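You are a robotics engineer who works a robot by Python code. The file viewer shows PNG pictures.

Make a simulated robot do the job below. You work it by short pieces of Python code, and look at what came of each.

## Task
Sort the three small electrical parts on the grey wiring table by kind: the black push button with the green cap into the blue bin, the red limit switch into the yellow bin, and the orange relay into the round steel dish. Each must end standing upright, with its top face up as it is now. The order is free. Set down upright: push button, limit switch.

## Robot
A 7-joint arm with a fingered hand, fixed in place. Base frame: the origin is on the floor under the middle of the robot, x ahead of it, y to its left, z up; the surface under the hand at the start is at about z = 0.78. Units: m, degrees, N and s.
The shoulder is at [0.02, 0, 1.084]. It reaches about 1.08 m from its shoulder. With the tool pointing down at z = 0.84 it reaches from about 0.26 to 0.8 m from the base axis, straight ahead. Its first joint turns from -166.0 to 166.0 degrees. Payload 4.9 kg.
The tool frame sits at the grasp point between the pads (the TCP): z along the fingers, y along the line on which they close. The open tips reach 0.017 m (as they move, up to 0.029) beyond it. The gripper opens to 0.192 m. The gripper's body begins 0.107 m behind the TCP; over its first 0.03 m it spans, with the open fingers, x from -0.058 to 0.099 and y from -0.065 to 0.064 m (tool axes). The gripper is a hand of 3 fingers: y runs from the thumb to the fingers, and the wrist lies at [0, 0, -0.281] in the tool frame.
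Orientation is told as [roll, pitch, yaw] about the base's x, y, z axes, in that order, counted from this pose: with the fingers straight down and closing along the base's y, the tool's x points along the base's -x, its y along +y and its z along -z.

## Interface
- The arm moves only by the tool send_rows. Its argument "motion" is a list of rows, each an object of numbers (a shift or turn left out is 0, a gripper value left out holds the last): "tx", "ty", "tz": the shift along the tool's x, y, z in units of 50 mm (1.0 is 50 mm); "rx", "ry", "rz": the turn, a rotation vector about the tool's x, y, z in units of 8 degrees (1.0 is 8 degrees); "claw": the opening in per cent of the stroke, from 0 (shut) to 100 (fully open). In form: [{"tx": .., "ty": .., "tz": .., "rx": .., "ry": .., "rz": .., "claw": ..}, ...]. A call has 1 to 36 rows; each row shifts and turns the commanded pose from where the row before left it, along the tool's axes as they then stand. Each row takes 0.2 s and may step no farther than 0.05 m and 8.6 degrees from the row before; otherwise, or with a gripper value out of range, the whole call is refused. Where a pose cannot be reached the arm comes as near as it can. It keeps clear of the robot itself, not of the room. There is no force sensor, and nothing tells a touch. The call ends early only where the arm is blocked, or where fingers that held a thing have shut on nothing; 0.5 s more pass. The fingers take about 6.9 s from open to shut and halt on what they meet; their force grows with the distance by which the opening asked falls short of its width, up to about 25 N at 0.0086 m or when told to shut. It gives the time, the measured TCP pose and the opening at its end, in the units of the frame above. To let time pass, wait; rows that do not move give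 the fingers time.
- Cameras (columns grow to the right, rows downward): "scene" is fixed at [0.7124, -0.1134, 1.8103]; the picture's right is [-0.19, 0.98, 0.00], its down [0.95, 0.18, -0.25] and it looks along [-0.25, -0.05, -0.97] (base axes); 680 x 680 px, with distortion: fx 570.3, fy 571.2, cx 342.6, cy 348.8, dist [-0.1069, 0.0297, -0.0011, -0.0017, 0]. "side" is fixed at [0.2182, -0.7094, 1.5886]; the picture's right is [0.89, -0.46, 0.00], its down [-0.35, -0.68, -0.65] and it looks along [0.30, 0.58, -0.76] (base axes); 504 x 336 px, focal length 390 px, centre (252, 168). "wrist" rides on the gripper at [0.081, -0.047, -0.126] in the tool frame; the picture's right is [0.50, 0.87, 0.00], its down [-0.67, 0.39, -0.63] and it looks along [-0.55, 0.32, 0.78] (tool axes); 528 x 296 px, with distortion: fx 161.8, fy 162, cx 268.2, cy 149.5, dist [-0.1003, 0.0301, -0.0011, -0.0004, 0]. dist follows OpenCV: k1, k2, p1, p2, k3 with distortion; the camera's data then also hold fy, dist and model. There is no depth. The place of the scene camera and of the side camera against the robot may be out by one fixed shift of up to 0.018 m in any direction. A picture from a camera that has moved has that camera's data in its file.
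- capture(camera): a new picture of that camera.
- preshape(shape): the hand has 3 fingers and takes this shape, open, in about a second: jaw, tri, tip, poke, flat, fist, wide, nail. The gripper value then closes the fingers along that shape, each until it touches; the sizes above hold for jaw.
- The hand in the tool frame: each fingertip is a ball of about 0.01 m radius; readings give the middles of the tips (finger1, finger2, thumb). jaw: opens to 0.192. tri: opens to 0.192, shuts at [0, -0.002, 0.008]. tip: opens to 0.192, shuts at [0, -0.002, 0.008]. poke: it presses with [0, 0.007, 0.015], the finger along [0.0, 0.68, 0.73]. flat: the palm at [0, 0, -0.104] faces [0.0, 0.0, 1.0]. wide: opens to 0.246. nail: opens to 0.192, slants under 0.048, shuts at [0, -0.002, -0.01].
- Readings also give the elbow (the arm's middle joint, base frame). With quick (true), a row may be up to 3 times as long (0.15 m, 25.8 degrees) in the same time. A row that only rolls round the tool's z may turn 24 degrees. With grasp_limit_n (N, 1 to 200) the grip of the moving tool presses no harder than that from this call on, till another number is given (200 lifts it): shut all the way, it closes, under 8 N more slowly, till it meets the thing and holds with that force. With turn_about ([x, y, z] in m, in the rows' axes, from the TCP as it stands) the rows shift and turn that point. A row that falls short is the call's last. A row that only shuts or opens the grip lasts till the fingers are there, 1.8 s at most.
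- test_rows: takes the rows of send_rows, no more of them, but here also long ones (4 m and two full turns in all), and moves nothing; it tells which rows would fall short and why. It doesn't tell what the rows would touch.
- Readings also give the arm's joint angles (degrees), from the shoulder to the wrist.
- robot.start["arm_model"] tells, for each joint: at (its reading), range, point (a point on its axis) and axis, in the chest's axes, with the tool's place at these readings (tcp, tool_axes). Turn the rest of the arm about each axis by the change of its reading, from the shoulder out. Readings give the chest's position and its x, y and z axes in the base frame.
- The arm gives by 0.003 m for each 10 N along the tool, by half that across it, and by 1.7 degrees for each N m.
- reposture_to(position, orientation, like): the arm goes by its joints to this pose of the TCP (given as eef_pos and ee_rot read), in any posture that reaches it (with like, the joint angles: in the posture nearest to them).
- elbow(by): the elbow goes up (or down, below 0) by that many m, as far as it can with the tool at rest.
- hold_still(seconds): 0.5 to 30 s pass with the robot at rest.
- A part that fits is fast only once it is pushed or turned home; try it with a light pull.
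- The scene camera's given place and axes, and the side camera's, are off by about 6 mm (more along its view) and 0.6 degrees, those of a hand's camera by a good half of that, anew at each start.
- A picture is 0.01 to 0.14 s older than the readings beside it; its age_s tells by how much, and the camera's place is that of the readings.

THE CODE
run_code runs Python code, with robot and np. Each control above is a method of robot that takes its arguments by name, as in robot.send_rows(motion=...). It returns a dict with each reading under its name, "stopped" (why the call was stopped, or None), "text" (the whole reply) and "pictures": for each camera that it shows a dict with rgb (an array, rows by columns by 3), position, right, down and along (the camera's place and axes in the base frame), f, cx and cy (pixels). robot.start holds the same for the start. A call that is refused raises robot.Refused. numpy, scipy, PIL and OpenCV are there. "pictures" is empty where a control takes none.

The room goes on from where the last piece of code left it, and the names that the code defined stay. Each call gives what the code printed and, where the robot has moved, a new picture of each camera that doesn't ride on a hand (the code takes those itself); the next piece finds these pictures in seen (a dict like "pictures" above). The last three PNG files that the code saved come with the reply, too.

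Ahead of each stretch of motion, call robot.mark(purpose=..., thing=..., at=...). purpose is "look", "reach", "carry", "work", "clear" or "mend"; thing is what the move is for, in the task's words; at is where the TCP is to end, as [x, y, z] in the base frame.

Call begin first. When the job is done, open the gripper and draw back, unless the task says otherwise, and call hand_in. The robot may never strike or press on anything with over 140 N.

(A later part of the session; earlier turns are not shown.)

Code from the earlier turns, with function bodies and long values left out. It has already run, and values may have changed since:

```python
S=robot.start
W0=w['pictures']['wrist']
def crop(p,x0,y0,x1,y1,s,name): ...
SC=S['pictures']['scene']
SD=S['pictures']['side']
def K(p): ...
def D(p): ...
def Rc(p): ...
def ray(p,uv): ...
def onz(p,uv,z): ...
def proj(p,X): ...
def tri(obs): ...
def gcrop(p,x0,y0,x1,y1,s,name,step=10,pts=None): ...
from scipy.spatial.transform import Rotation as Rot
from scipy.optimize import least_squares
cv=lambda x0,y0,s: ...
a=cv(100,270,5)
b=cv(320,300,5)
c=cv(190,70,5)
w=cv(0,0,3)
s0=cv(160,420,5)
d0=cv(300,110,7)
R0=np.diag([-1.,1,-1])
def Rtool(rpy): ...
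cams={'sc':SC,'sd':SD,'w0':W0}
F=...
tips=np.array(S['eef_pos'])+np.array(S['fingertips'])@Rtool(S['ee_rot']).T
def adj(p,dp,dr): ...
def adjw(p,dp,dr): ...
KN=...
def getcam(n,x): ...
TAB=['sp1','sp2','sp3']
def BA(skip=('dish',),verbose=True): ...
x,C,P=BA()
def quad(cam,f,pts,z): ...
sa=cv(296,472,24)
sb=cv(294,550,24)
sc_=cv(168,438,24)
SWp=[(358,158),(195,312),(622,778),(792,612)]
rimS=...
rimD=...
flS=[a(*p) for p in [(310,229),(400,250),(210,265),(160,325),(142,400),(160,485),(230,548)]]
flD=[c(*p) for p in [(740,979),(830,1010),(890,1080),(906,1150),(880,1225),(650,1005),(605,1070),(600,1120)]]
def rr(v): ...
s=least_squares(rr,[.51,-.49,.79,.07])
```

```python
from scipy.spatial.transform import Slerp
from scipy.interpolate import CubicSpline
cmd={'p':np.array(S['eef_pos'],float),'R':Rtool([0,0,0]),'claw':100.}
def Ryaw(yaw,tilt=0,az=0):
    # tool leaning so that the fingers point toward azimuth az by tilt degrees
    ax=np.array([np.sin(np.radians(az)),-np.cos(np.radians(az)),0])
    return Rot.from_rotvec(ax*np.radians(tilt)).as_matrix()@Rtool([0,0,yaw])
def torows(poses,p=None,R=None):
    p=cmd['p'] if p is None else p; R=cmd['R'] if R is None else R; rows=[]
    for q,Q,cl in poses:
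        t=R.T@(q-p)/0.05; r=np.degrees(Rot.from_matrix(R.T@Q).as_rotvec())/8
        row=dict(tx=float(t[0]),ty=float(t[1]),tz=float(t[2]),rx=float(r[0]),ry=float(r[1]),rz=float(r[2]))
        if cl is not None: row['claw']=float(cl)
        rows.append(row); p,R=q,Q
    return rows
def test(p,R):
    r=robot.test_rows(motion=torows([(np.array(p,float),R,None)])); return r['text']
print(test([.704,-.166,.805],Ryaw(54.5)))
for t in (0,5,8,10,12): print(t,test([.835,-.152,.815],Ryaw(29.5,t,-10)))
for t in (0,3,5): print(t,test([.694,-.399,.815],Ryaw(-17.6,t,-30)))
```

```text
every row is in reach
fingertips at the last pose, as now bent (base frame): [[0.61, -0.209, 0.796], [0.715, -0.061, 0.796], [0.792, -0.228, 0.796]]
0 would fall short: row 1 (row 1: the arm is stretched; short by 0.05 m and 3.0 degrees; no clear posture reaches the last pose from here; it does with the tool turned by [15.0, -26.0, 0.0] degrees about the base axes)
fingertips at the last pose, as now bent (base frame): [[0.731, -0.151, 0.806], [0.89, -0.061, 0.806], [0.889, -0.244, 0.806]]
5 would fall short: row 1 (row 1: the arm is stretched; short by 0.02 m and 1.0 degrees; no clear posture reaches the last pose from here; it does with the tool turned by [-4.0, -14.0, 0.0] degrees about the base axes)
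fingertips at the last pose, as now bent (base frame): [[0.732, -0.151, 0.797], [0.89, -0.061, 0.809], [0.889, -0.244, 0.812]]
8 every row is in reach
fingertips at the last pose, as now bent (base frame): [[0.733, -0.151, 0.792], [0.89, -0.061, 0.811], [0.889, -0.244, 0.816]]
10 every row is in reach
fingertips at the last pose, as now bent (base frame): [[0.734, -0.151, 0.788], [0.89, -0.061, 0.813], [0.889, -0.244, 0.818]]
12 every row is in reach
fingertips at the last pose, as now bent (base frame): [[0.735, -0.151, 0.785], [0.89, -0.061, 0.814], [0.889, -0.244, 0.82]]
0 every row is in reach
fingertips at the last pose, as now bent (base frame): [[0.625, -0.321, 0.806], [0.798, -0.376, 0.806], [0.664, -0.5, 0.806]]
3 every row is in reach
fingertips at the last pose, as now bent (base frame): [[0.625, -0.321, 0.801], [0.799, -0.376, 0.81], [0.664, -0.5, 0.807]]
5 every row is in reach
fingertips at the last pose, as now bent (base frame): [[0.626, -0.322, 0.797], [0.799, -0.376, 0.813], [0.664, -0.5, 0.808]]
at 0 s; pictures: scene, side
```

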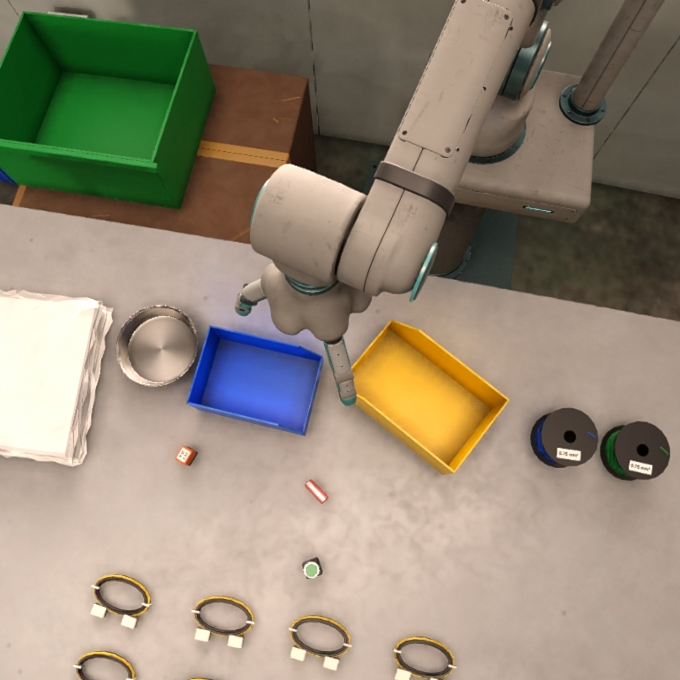

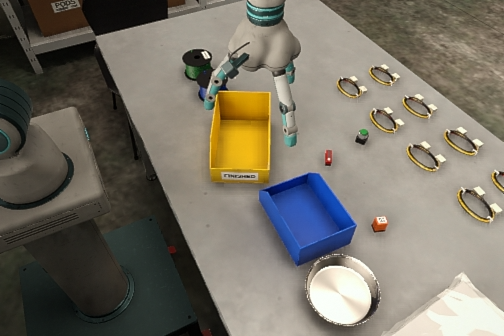

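```python
from math import comb
def ease(t): return 0.5-0.5*np.cos(np.pi*np.clip(t,0,1))
def bez(pts,n=400):
    pts=np.array(pts,float);k=len(pts)-1;t=np.linspace(0,1,n)[:,None]
    return sum(comb(k,i)*t**i*(1-t)**(k-i)*pts[i] for i in range(k+1))
def plan(ctrl,R1,n,claw=None,rspan=(0,1),cspan=(0,1),curve=None):
    B=bez([cmd['p']]+list(ctrl)) if curve is None else curve
    L=np.r_[0,np.cumsum(np.linalg.norm(np.diff(B,axis=0),axis=1))]
    sl=Slerp([0,1],Rot.from_matrix([cmd['R'],R1])); out=[]
    for i in range(1,n+1):
        t=i/n; s=ease(t)*L[-1]
        q=np.array([np.interp(s,L,B[:,j]) for j in range(3)])
        Q=sl(float(ease((t-rspan[0])/(rspan[1]-rspan[0])))).as_matrix()
        cl=None if claw is None else cmd['claw']+(claw-cmd['claw'])*float(np.clip((t-cspan[0])/(cspan[1]-cspan[0]),0,1))
        out.append((q,Q,cl))
    return out
LOG=[]
def go(poses,**kw):
    r=robot.send_rows(motion=torows(poses),**kw)
    cmd['p'],cmd['R']=poses[-1][0].copy(),poses[-1][1].copy()
    for q in poses:
        if q[2] is not None: cmd['claw']=q[2]
    print(r['text']); print('stopped',r['stopped'],'cmd',cmd['p'],Rot.from_matrix(cmd['R']@R0).as_euler('xyz',degrees=True))
    LOG.append(r); return r
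def tipsof(r): return np.array(r['eef_pos'])+np.array(r['fingertips'])@Rtool(r['ee_rot']).T
tgt=[.704,-.166,.855]
ps=plan([[.704,-.166,1.04],tgt],Ryaw(54.5),25,claw=25,rspan=(0,.9))
print(robot.test_rows(motion=torows(ps))['text'])
robot.mark(purpose='reach',thing='red limit switch',at=[.704,-.166,.81])
r1=go(ps)
W1=robot.capture(camera='wrist')['pictures']['wrist']
gcrop(W1,0,0,528,296,3,'a.png',20)
```

```text
every row is in reach
fingertips at the last pose, as now bent (base frame): [[0.61, -0.209, 0.846], [0.715, -0.061, 0.846], [0.792, -0.227, 0.846]]
time_s: 5.5
eef_pos: [0.7061, -0.1651, 0.8535]
ee_rot: [0.3, -0.1, 54.3]
opening: 0.0492
shape: jaw
fingertips: [[0.0235, 0.0146, 0.005], [-0.0236, 0.0145, 0.0056], [-0.0005, -0.0318, 0.0066]]
joint angles: [8.0, 46.2, 10.8, 57.7, 0.1, 65.6, -152.3]
elbow: [0.3235, -0.04, 1.2764]
joints allow a turn about the tool's z of: [320.0, -20.0]
chest position: [0.0011, 0.0009, 1.0835]
chest axes: [[1.0, 0.0004, -0.0001], [-0.0004, 1.0, 0.0], [0.0001, 0.0, 1.0]]
stopped None cmd [ 0.704 -0.166  0.855] [ 0.   0.  54.5]
at 6 s; pictures: scene, side, a.png
```

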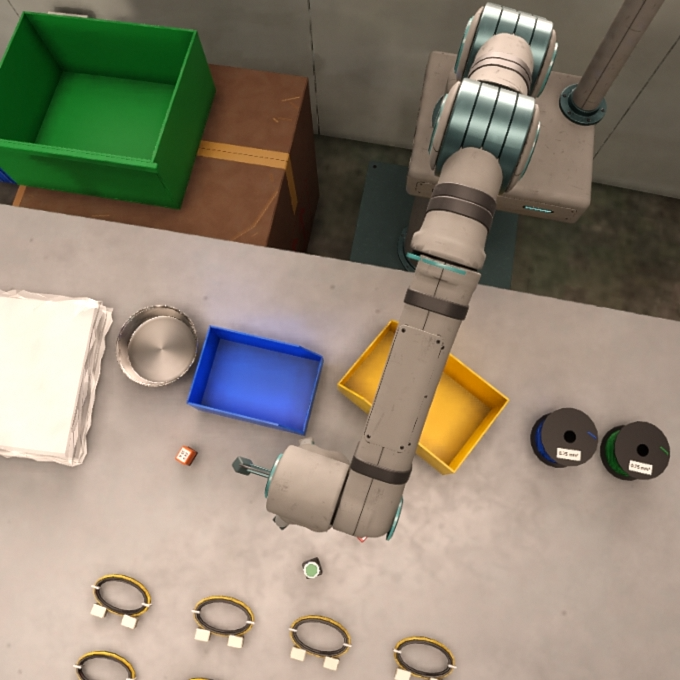

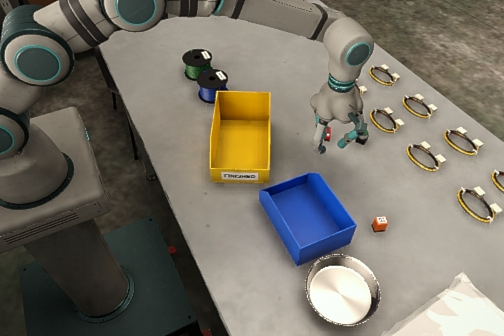

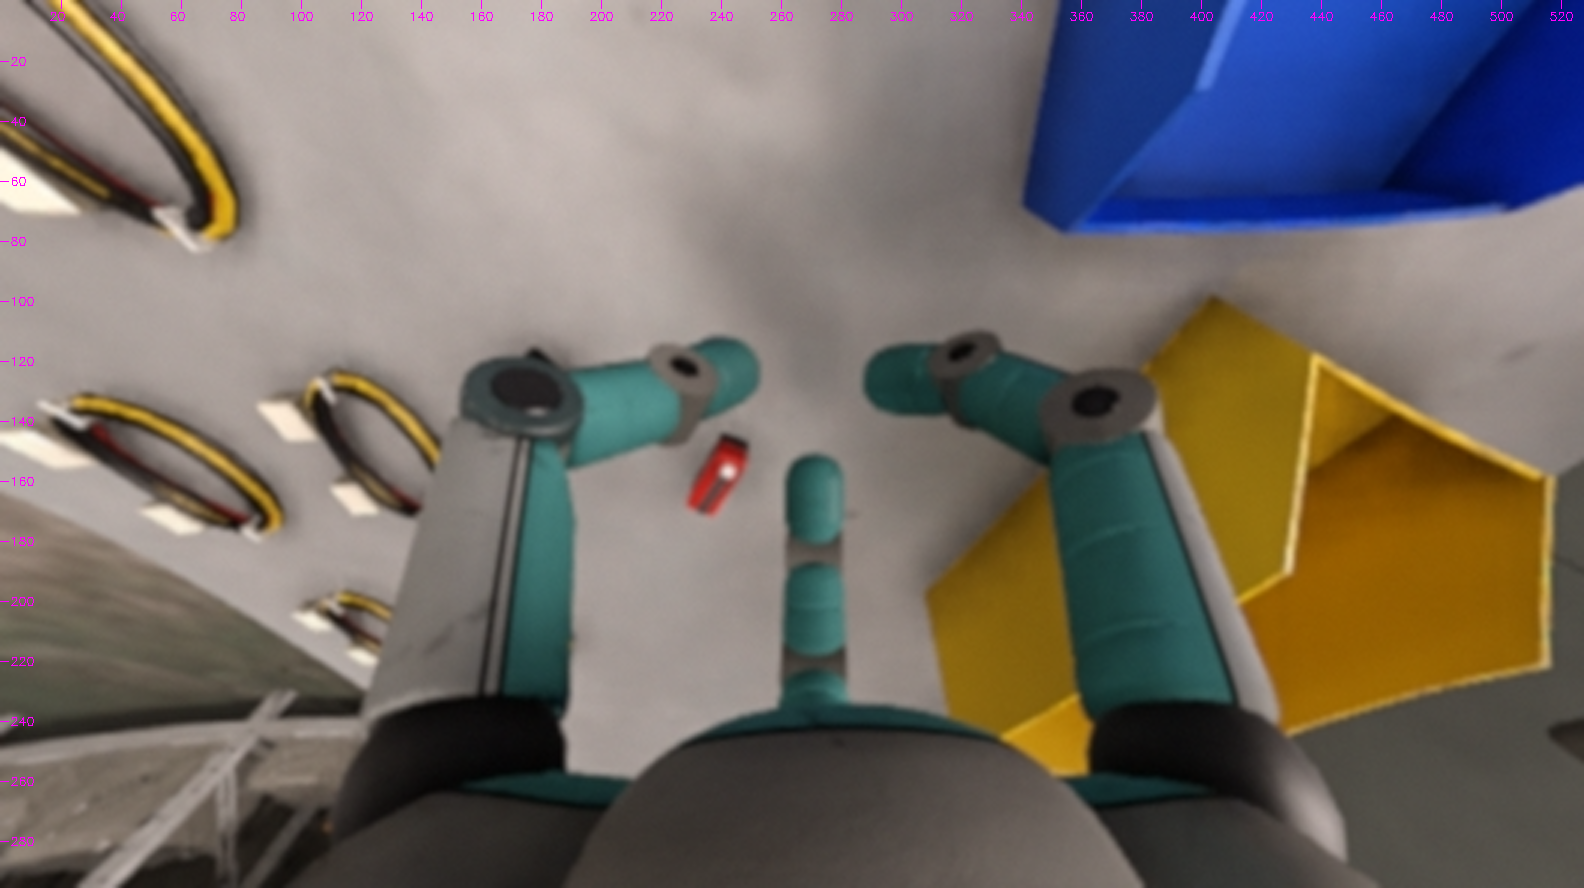

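```python
SC1=robot.capture(camera='scene')['pictures']['scene']; SD1=robot.capture(camera='side')['pictures']['side']
rr_=robot.capture(camera='wrist'); W1b=rr_['pictures']['wrist']; print(rr_['text'])
print({k:v for k,v in W1.items() if k!='rgb'})
gcrop(SC1,290,490,400,590,9,'a.png',10)
gcrop(SD1,295,85,395,175,10,'b.png',10)
gcrop(W1b,210,105,320,190,11,'c.png',10)
w1=adjw(W1,x[12:15],x[15:18])
print(onz(w1,(238.5,160),0.80), onz(C['sd'],(328,133),0.795), onz(C['sc'],(362,540),0.8))
print(proj(w1,tipsof(r1)),proj(C['sd'],tipsof(r1)))
```

```text
taken
{'position': array([ 0.6969, -0.2583,  0.9789]), 'right': array([-0.9949,  0.101 ,  0.003 ]), 'down': array([0.0801, 0.7707, 0.632 ]), 'along': array([ 0.0615,  0.6291, -0.775 ]), 'f': 161.8, 'cx': 268.2, 'cy': 149.5, 'fy': 162.0, 'dist': array([-0.1003,  0.0301, -0.0011, -0.0004,  0.    ]), 'model': 'radial', 'age_s': 0.031}
[ 0.7587 -0.0963  0.8   ] [ 0.7586 -0.0946  0.795 ] [ 0.7742 -0.0776  0.8   ]
[[294.4685 128.1344]
 [269.2726 159.3266]
 [239.5421 124.8063]] [[323.3541 147.6346]
 [324.0193 134.9687]
 [341.5441 143.3721]]
at 6 s; pictures: a.png, b.png, c.png
```

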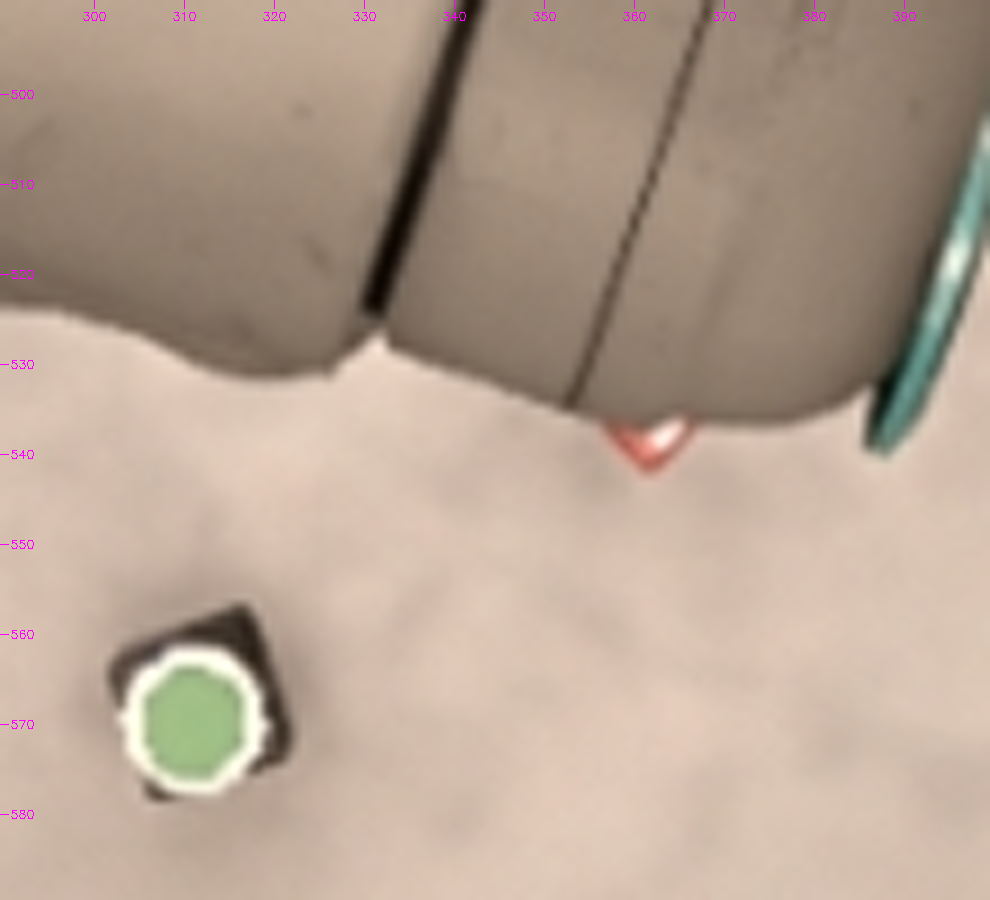

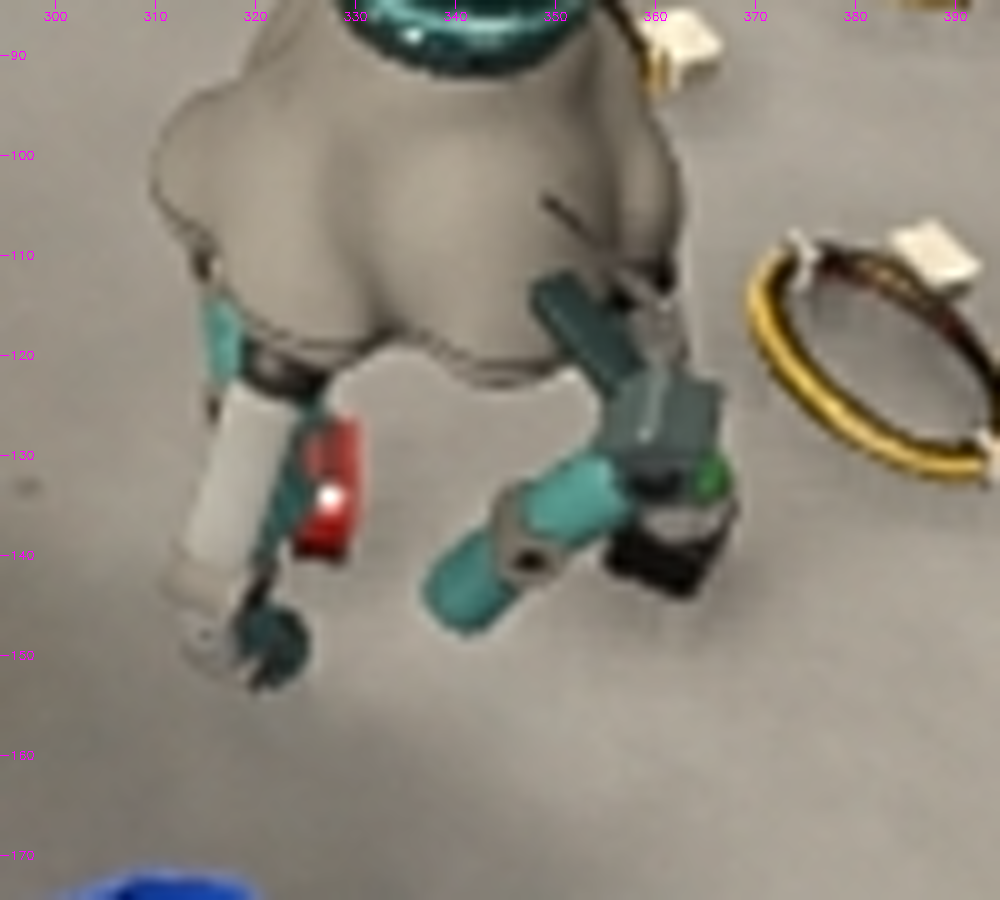

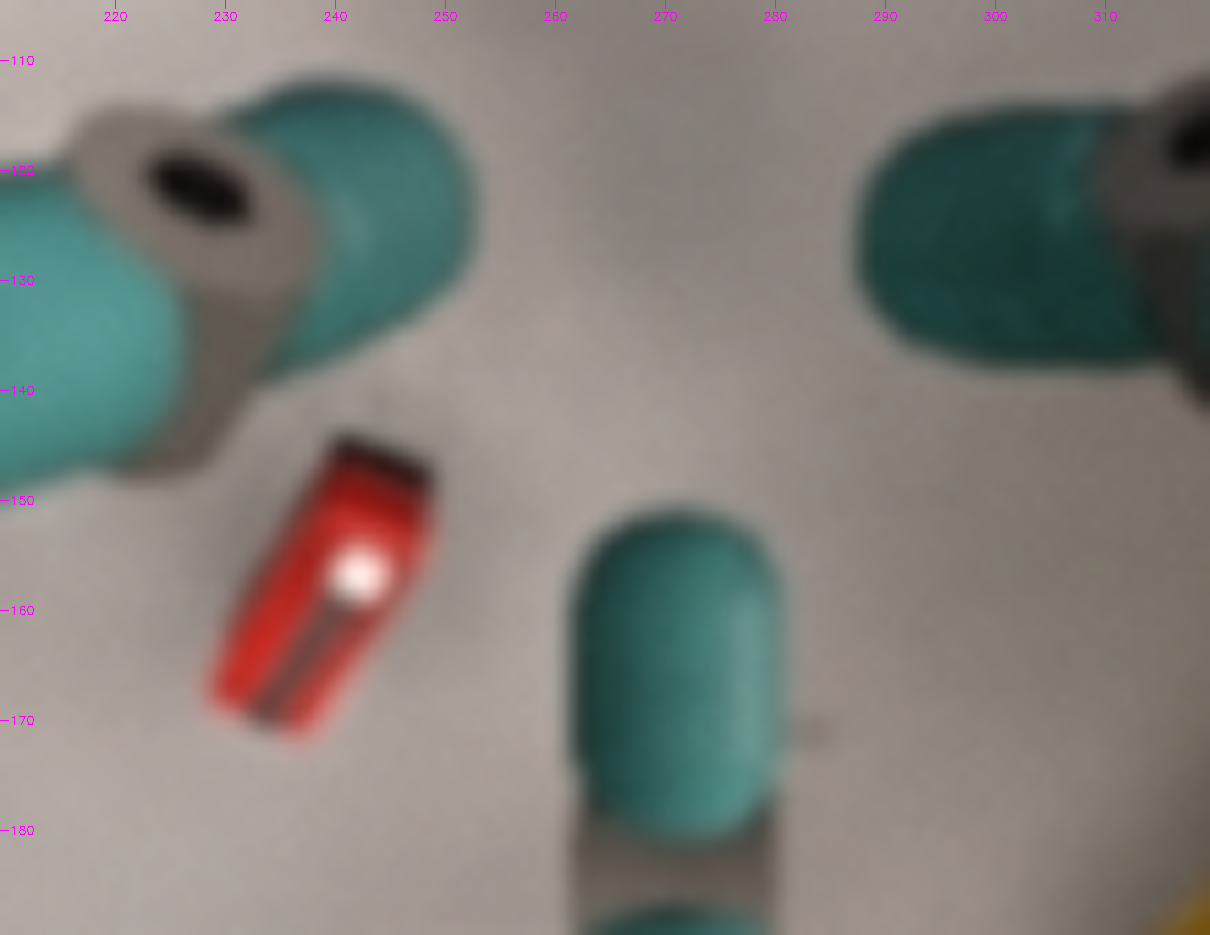

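```python
print({k:v for k,v in rr_.items() if k!='pictures'})
gcrop(W1b,330,0,528,130,7,'a.png',10,pts=proj(w1,[P[k] for k in ['B3','B4','B6','Y4','Y1','sp2']]))
gcrop(W1b,290,90,528,270,6,'b.png',10,pts=proj(w1,[P[k] for k in ['Y4','Y1','Y5','Y3','sp2']]))
gcrop(W1b,220,138,256,178,24,'c.png',5)
print(proj(w1,P['sp3']), tri([(w1,(283.8,171.2)),(C['sd'],(297.1,133))]))
```

```text
{'stopped': None, 'text': 'taken', 'taken': ''}
[[214.1156   6.0921]] (array([ 0.6901, -0.0405,  0.778 ]), [array([-0.04,  0.23]), array([0.01, 0.15])])
at 6 s; pictures: a.png, b.png, c.png
```

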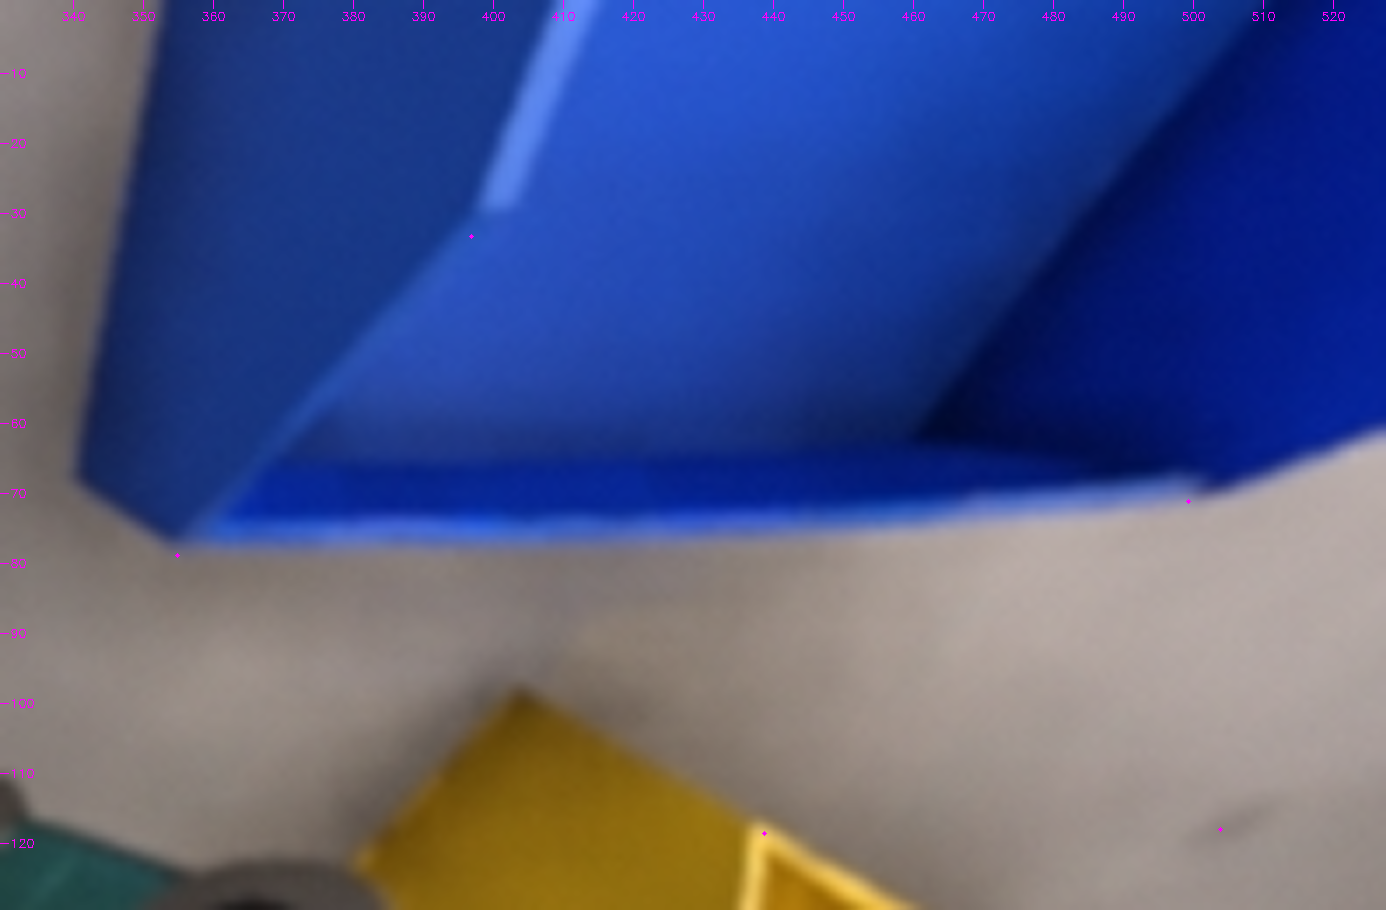

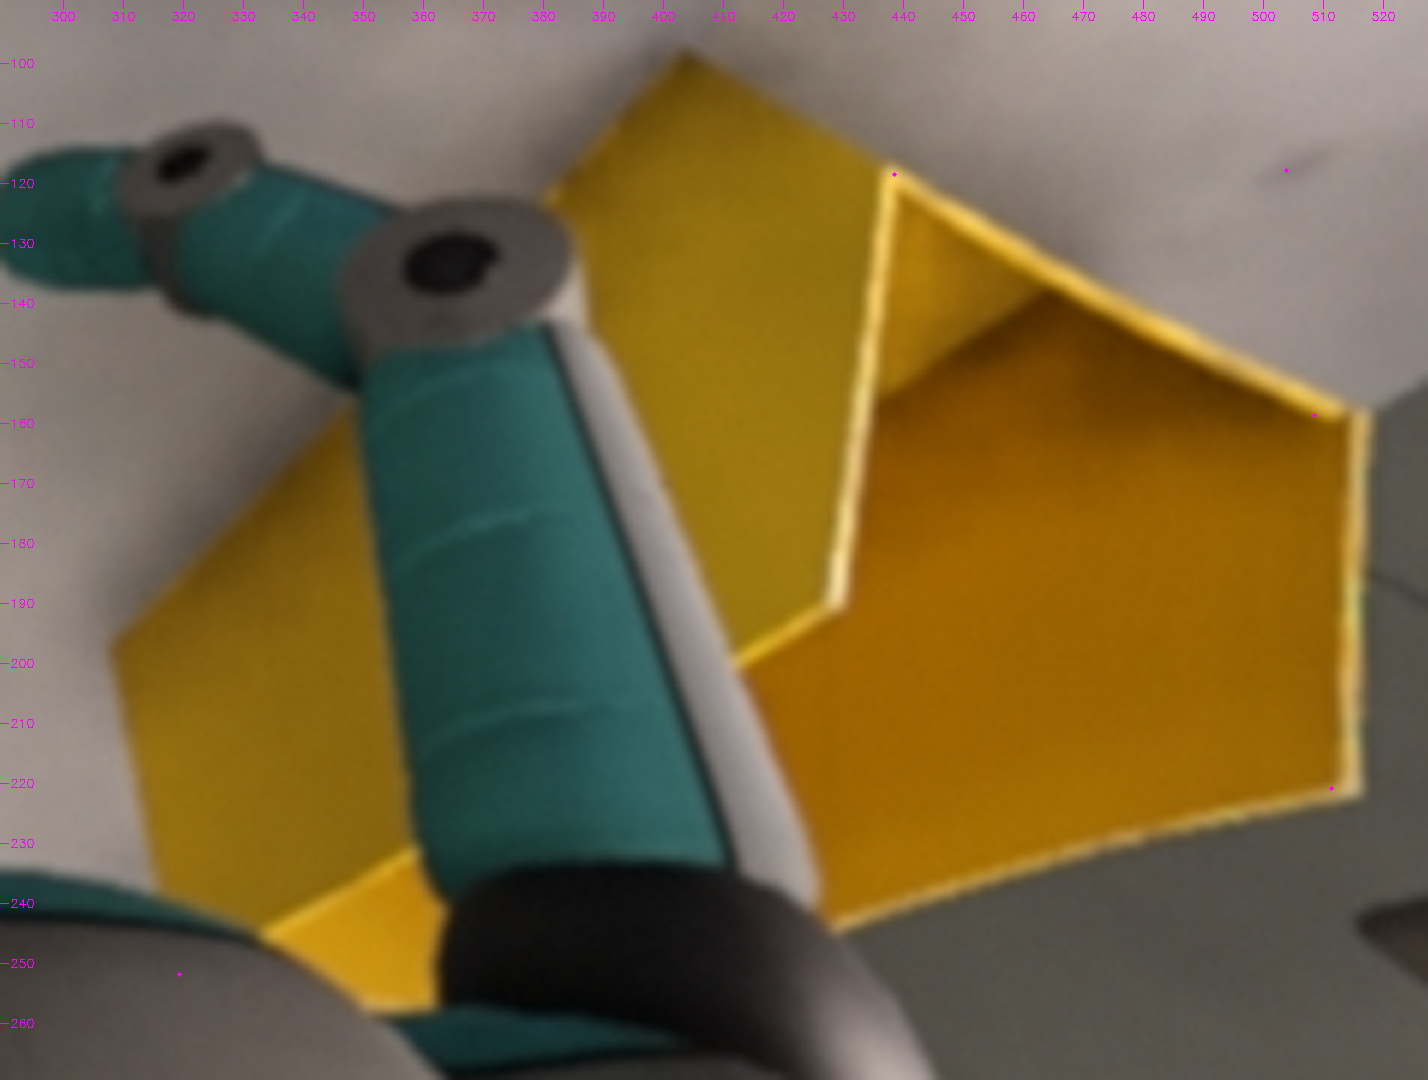

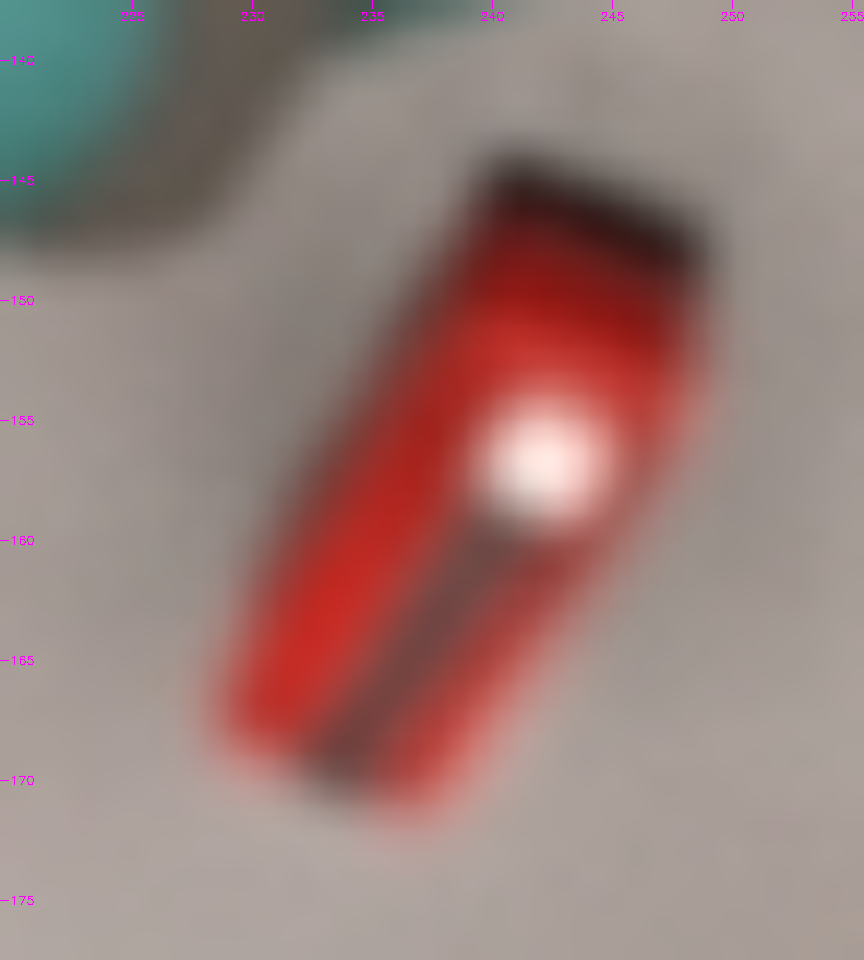

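```python
cams['w1']=W1
for k,uv in dict(B6=(401,29.3),B4=(355,76.3),B3=(503,69.5),Y4=(438.3,118),Y1=(515.5,159),Y5=(515,221.5),sp2=(505.3,117.3)).items(): F[k]['w1']=uv
F['sp4']={'w1':(283.8,171.2),'sd':(297.1,133)}
F['Y4b']={'w1':(403.8,97.3),'sd':c(394,564)}
F['Y3b']={'w1':(307.6,197.3),'sc':b(617,875)}
F['swb1']={'w1':(239.7,143.3),'sd':(329,140.7)}
F['swb2']={'w1':(249.3,146.8),'sd':(323.5,140.5)}
F['swt']={'w1':(228.3,169),'sd':(330.5,126.3),'sc':(361.6,542.3)}
F['swdot']={'w1':(242.2,156.7),'sd':(327.4,134.1)}
TAB=['sp1','sp2','sp3','sp4','Y4b','Y3b','swb1','swb2']
KN.append(('sd',tipsof(r1)[2],(341.2,143.4)))
def BA(skip=('dish',),verbose=True,show=None):
    names=[k for k in F if k not in skip]; wn=[n for n in cams if n[0]=='w']; o=19+6*len(wn)
    X0=np.array([tri([(cams[n],uv) for n,uv in F[k].items()])[0] for k in names])
    def CC(x):
        C={n:getcam(n,x) for n in cams}
        for i,n in enumerate(wn): C[n]=adj(C[n],x[19+6*i:22+6*i],x[22+6*i:25+6*i])
        return C
    obs={n:([i for i,k in enumerate(names) if n in F[k]],np.array([F[k][n] for k in names if n in F[k]])) for n in cams}
    ti=[i for i,k in enumerate(names) if k in TAB]
    def res(x):
        C=CC(x); r=[]; P=x[o:].reshape(-1,3)
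        for n,(ii,uv) in obs.items():
            if ii: r+=list((proj(C[n],P[ii])-uv).ravel()/(0.7 if n[0]=='w' else 0.5))
        r+=list((P[ti,2]-x[18])/0.0005)
        for n,X,uv in KN: r+=list((proj(C[n],X)[0]-uv)/0.9)
        r+=list(x[0:3]/0.011)+list(x[3:6]/0.008)+list(x[6:9]/0.011)+list(x[9:12]/0.008)+list(x[12:15]/0.002)+list(x[15:18]/0.006)+[(x[18]-0.78)/0.006]
        r+=list((x[19:o].reshape(-1,6)/np.array([.001]*3+[.003]*3)).ravel())
        return np.array(r)
    x0=np.r_[np.zeros(18),0.78,np.zeros(o-19),X0.ravel()]
    s=least_squares(res,x0,loss='soft_l1',x_scale=0.01,max_nfev=60)
    x=s.x; sd=np.sqrt(np.diag(np.linalg.inv(s.jac.T@s.jac))); C=CC(x)
    P=dict(zip(names,x[o:].reshape(-1,3)))
    print(x[:18].reshape(-1,6),x[19:o].reshape(-1,6),'table',x[18],sd[18])
    for i,k in enumerate(names):
        if show is None or k in show: print(k,P[k],sd[o+3*i:o+3+3*i],{n:np.round(proj(C[n],P[k])[0]-uv,1).tolist() for n,uv in F[k].items()})
    return x,C,P
x,C,P=BA()
print('old switch');Q=quad(C['sc'],sa,SWp,0.797)
print('new centre by shift',Q.mean(0)+onz(C['sc'],(361.6,542.6),.797)-Q[2])
wc=cv(220,138,24)
quad(C['w1'],wc,[(480,295),(205,735),(420,850),(715,390)],x[18]+0.017)
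```

```text
[[-0.0118 -0.005  -0.0174 -0.0058 -0.0074 -0.0043]
 [-0.0097  0.0017 -0.008   0.0017  0.0045  0.0044]
 [-0.0004  0.0005  0.0005 -0.0019 -0.0003 -0.0053]] [[-0.0001 -0.0003  0.0003 -0.0008 -0.0003 -0.    ]
 [-0.0001  0.0005 -0.0003  0.0006  0.0001  0.0008]] table 0.7815524806711798 0.002238057145344556
B1 [ 0.4721 -0.3998  0.8588] [0.0015 0.0015 0.0023] {'sc': [0.1, 0.2], 'sd': [-0.0, -0.1], 'w0': [-0.1, -0.3]}
B2 [ 0.6092 -0.4062  0.8601] [0.0015 0.0016 0.0024] {'sc': [-0.1, 0.0], 'sd': [-0.1, -0.0]}
B3 [ 0.4807 -0.2028  0.82  ] [0.0014 0.0012 0.002 ] {'sc': [0.3, -0.3], 'sd': [0.2, 0.3], 'w0': [0.0, 1.3], 'w1': [0.0, -0.1]}
B4 [ 0.6182 -0.2093  0.8195] [0.0013 0.0013 0.0024] {'sc': [-0.8, 0.2], 'sd': [-0.7, 0.3], 'w0': [0.2, 0.3], 'w1': [0.1, 0.3]}
B5 [ 0.4803 -0.2414  0.8624] [0.0013 0.0013 0.0024] {'sc': [-0.4, 0.2], 'sd': [-0.4, -0.1], 'w0': [0.3, 0.0]}
B6 [ 0.6159 -0.2484  0.8606] [0.0012 0.0011 0.002 ] {'sc': [0.3, -0.2], 'sd': [-0.1, -0.3], 'w0': [-0.8, -0.1], 'w1': [-0.1, -0.1]}
Y1 [ 0.3985 -0.0954  0.8371] [0.0016 0.0016 0.0022] {'sc': [-0.5, -0.0], 'sd': [0.1, -0.6], 'w0': [0.6, -0.9], 'w1': [-0.2, 0.1]}
Y2 [0.5137 0.1099 0.8959] [0.0018 0.0024 0.0037] {'sc': [-0.1, 0.1], 'w0': [0.3, -0.0]}
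Y3 [0.6418 0.0407 0.8899] [0.0016 0.002  0.0027] {'sc': [0.0, 0.0], 'sd': [-0.3, -0.1], 'w0': [-1.0, -0.1]}
Y4 [ 0.5264 -0.1667  0.8367] [0.0017 0.0014 0.0021] {'sd': [-0.6, 0.0], 'w0': [-0.4, 0.8], 'w1': [-0.0, -0.1]}
Y5 [ 0.424  -0.0481  0.8917] [0.0014 0.0015 0.002 ] {'sc': [0.1, -0.1], 'sd': [0.2, -0.5], 'w0': [-0.4, -0.9], 'w1': [-0.0, -0.0]}
cap [ 0.8349 -0.1527  0.8178] [0.0021 0.0017 0.0031] {'sc': [0.0, -0.1], 'sd': [0.2, 0.1], 'w0': [0.3, 0.2]}
relay [ 0.6933 -0.4043  0.818 ] [0.0018 0.0017 0.0027] {'sc': [0.0, -0.0], 'sd': [0.0, 0.0]}
sp1 [ 0.4012 -0.4456  0.7816] [0.002  0.002  0.0023] {'sc': [0.2, -0.1], 'sd': [0.3, 0.1]}
sp2 [ 0.3683 -0.1223  0.7815] [0.0017 0.0016 0.0023] {'sc': [0.2, 0.2], 'sd': [0.2, 0.2], 'w0': [0.2, 0.2], 'w1': [0.2, -0.0]}
sp3 [ 0.7482 -0.2791  0.7816] [0.0019 0.0016 0.0023] {'sc': [-0.0, 0.0], 'sd': [-0.1, 0.0]}
sp4 [ 0.69   -0.0438  0.7815] [0.0018 0.0023 0.0023] {'w1': [0.1, 0.2], 'sd': [0.1, 0.1]}
Y4b [ 0.5271 -0.1672  0.7817] [0.0015 0.0015 0.0023] {'w1': [-0.2, 0.2], 'sd': [-0.1, 0.7]}
Y3b [0.6422 0.0417 0.7816] [0.0017 0.0021 0.0023] {'w1': [0.1, -0.0], 'sc': [0.0, 0.0]}
swb1 [ 0.7549 -0.1124  0.7815] [0.002  0.002  0.0023] {'w1': [0.2, 0.2], 'sd': [0.3, 0.1]}
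swb2 [ 0.7414 -0.1044  0.7815] [0.0019 0.002  0.0023] {'w1': [0.2, 0.1], 'sd': [0.2, 0.0]}
swt [ 0.7786 -0.0785  0.8003] [0.0018 0.0018 0.0028] {'w1': [-0.1, -0.3], 'sd': [-0.1, -0.3], 'sc': [-0.0, -0.0]}
swdot [ 0.7502 -0.1043  0.8033] [0.0027 0.0044 0.0053] {'w1': [0.0, -0.0], 'sd': [-0.0, -0.0]}
old switch
 centre [ 0.7094 -0.1701  0.797 ]
   [ 0.6901 -0.1836  0.797 ] 0.0158 -36.1
   [ 0.7029 -0.1929  0.797 ] 0.0447 54.0
   [ 0.7291 -0.1568  0.797 ] 0.0166 144.6
   [ 0.7156 -0.1471  0.797 ] 0.0445 -124.9
new centre by shift [ 0.7596 -0.0916  0.797 ]
 centre [ 0.7599 -0.0907  0.7986]
   [ 0.7529 -0.1138  0.7986] 0.0443 53.5
   [ 0.7793 -0.0781  0.7986] 0.0172 134.0
   [ 0.7674 -0.0658  0.7986] 0.0478 -124.9
   [ 0.7401 -0.105   0.7986] 0.0156 -34.4
at 6 s; pictures: none, as the robot has not moved
```

```python
ZT=0.7815
sw=np.array([.760,-.091]); Rs=Ryaw(54.5)
g=sw+0.0065*Rs[:2,1]-np.array([.001,.0004])
ps=plan([[g[0],g[1],.858],[g[0],g[1],.83]],Rs,7,claw=30,cspan=(0,.7))
robot.mark(purpose='reach',thing='red limit switch',at=[float(g[0]),float(g[1]),.802])
r2=go(ps)
W2=robot.capture(camera='wrist')['pictures']['wrist']
def box(cx,cy,L,Wd,yaw,z0,z1):
    u=np.array([np.cos(np.radians(yaw)),np.sin(np.radians(yaw))]);v=np.array([-u[1],u[0]])
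    return np.array([[*(np.array([cx,cy])+i*L/2*u+j*Wd/2*v),z] for z in (z0,z1) for i,j in((1,1),(1,-1),(-1,-1),(-1,1))])
w2=adjw(W2,x[12:15],x[15:18])
gcrop(W2,205,80,335,190,9,'a.png',10,pts=proj(w2,np.r_[box(*sw,.0445,.016,54.5,ZT,ZT+.018),tipsof(r2)]))
gcrop(W2,0,0,528,296,3,'b.png',20)
```

```text
time_s: 7.3
eef_pos: [0.7557, -0.0866, 0.8306]
ee_rot: [0.3, 0.0, 54.3]
opening: 0.0566
shape: jaw
fingertips: [[0.0326, 0.0192, 0.008], [-0.0328, 0.0182, 0.0076], [-0.0001, -0.0386, 0.0081]]
joint angles: [1.5, 56.6, 7.5, 47.1, 0.1, 69.0, -145.8]
elbow: [0.3499, -0.005, 1.2258]
joints allow a turn about the tool's z of: [310.0, -20.0]
chest position: [0.0011, 0.0009, 1.0835]
chest axes: [[1.0, 0.0004, -0.0001], [-0.0004, 1.0, 0.0], [0.0001, 0.0, 1.0]]
stopped None cmd [ 0.7537 -0.0876  0.83  ] [ 0.   0.  54.5]
at 7 s; pictures: scene, side, a.png, b.png
```

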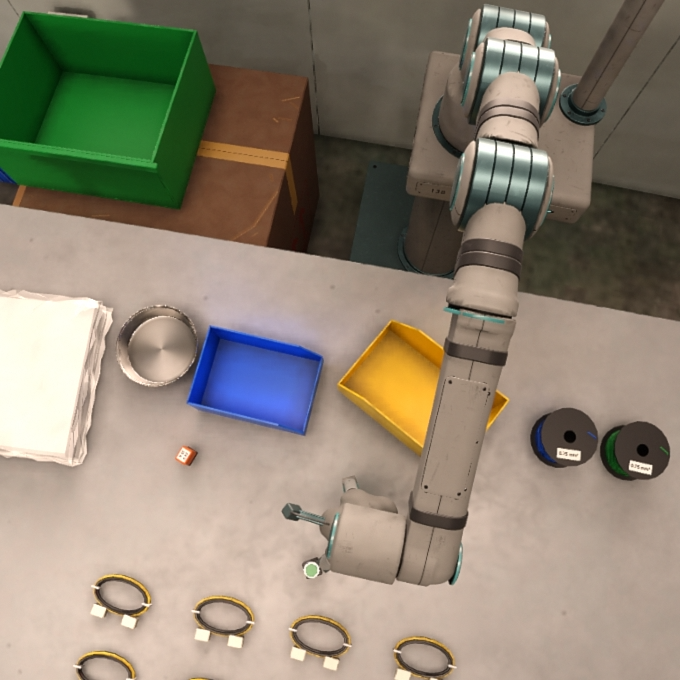

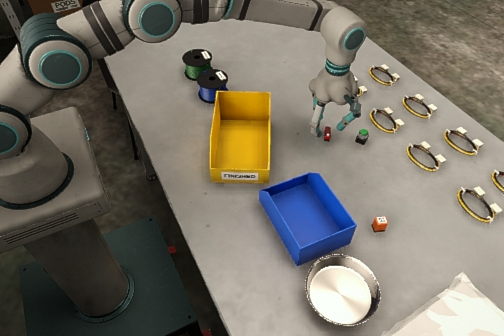

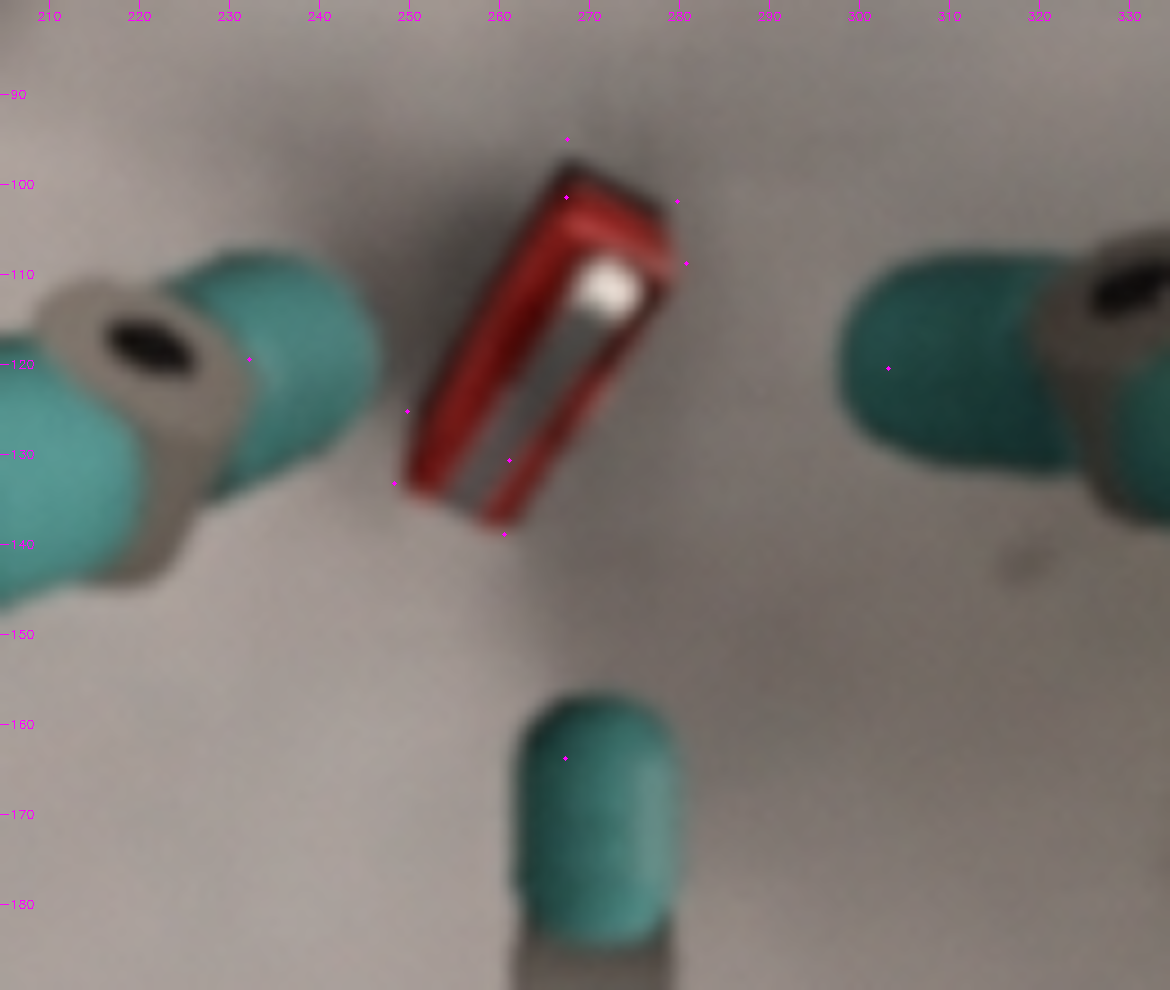

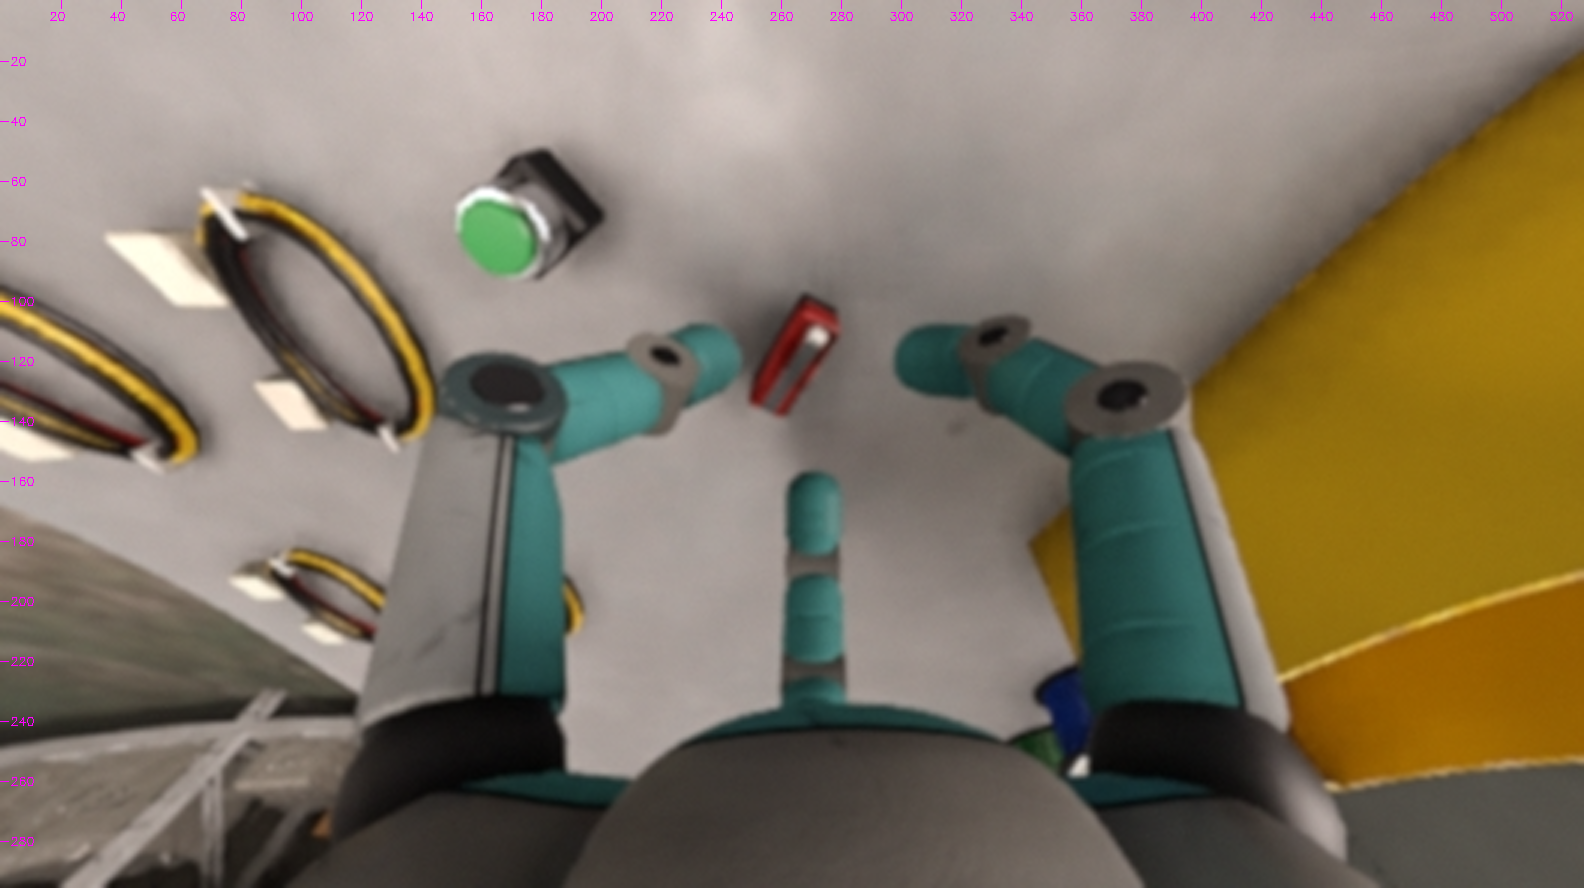

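```python
for Wk,rk in((W0,S),(W1,r1),(W2,r2)):
    R=Rtool(rk['ee_rot']); print(R.T@(Wk['position']-np.array(rk['eef_pos'])),(Rc(Wk)@R).ravel())
gcrop(W0,125,60,420,215,5,'a.png',10)
gcrop(W2,140,40,210,100,15,'b.png',5)
gcrop(W2,240,90,290,145,18,'c.png',5)
```

```text
[ 0.0792 -0.047  -0.1239] [ 0.4998  0.8661 -0.0013 -0.6733  0.3876 -0.6297 -0.5449  0.3156  0.7769]
[ 0.0808 -0.0463 -0.1258] [ 0.4986  0.8669  0.0007 -0.6738  0.388  -0.6288 -0.5454  0.3131  0.7775]
[ 0.0812 -0.0455 -0.1259] [ 0.4996  0.8663  0.003  -0.6717  0.3895 -0.6302 -0.5471  0.3128  0.7764]
at 7 s; pictures: a.png, b.png, c.png
```

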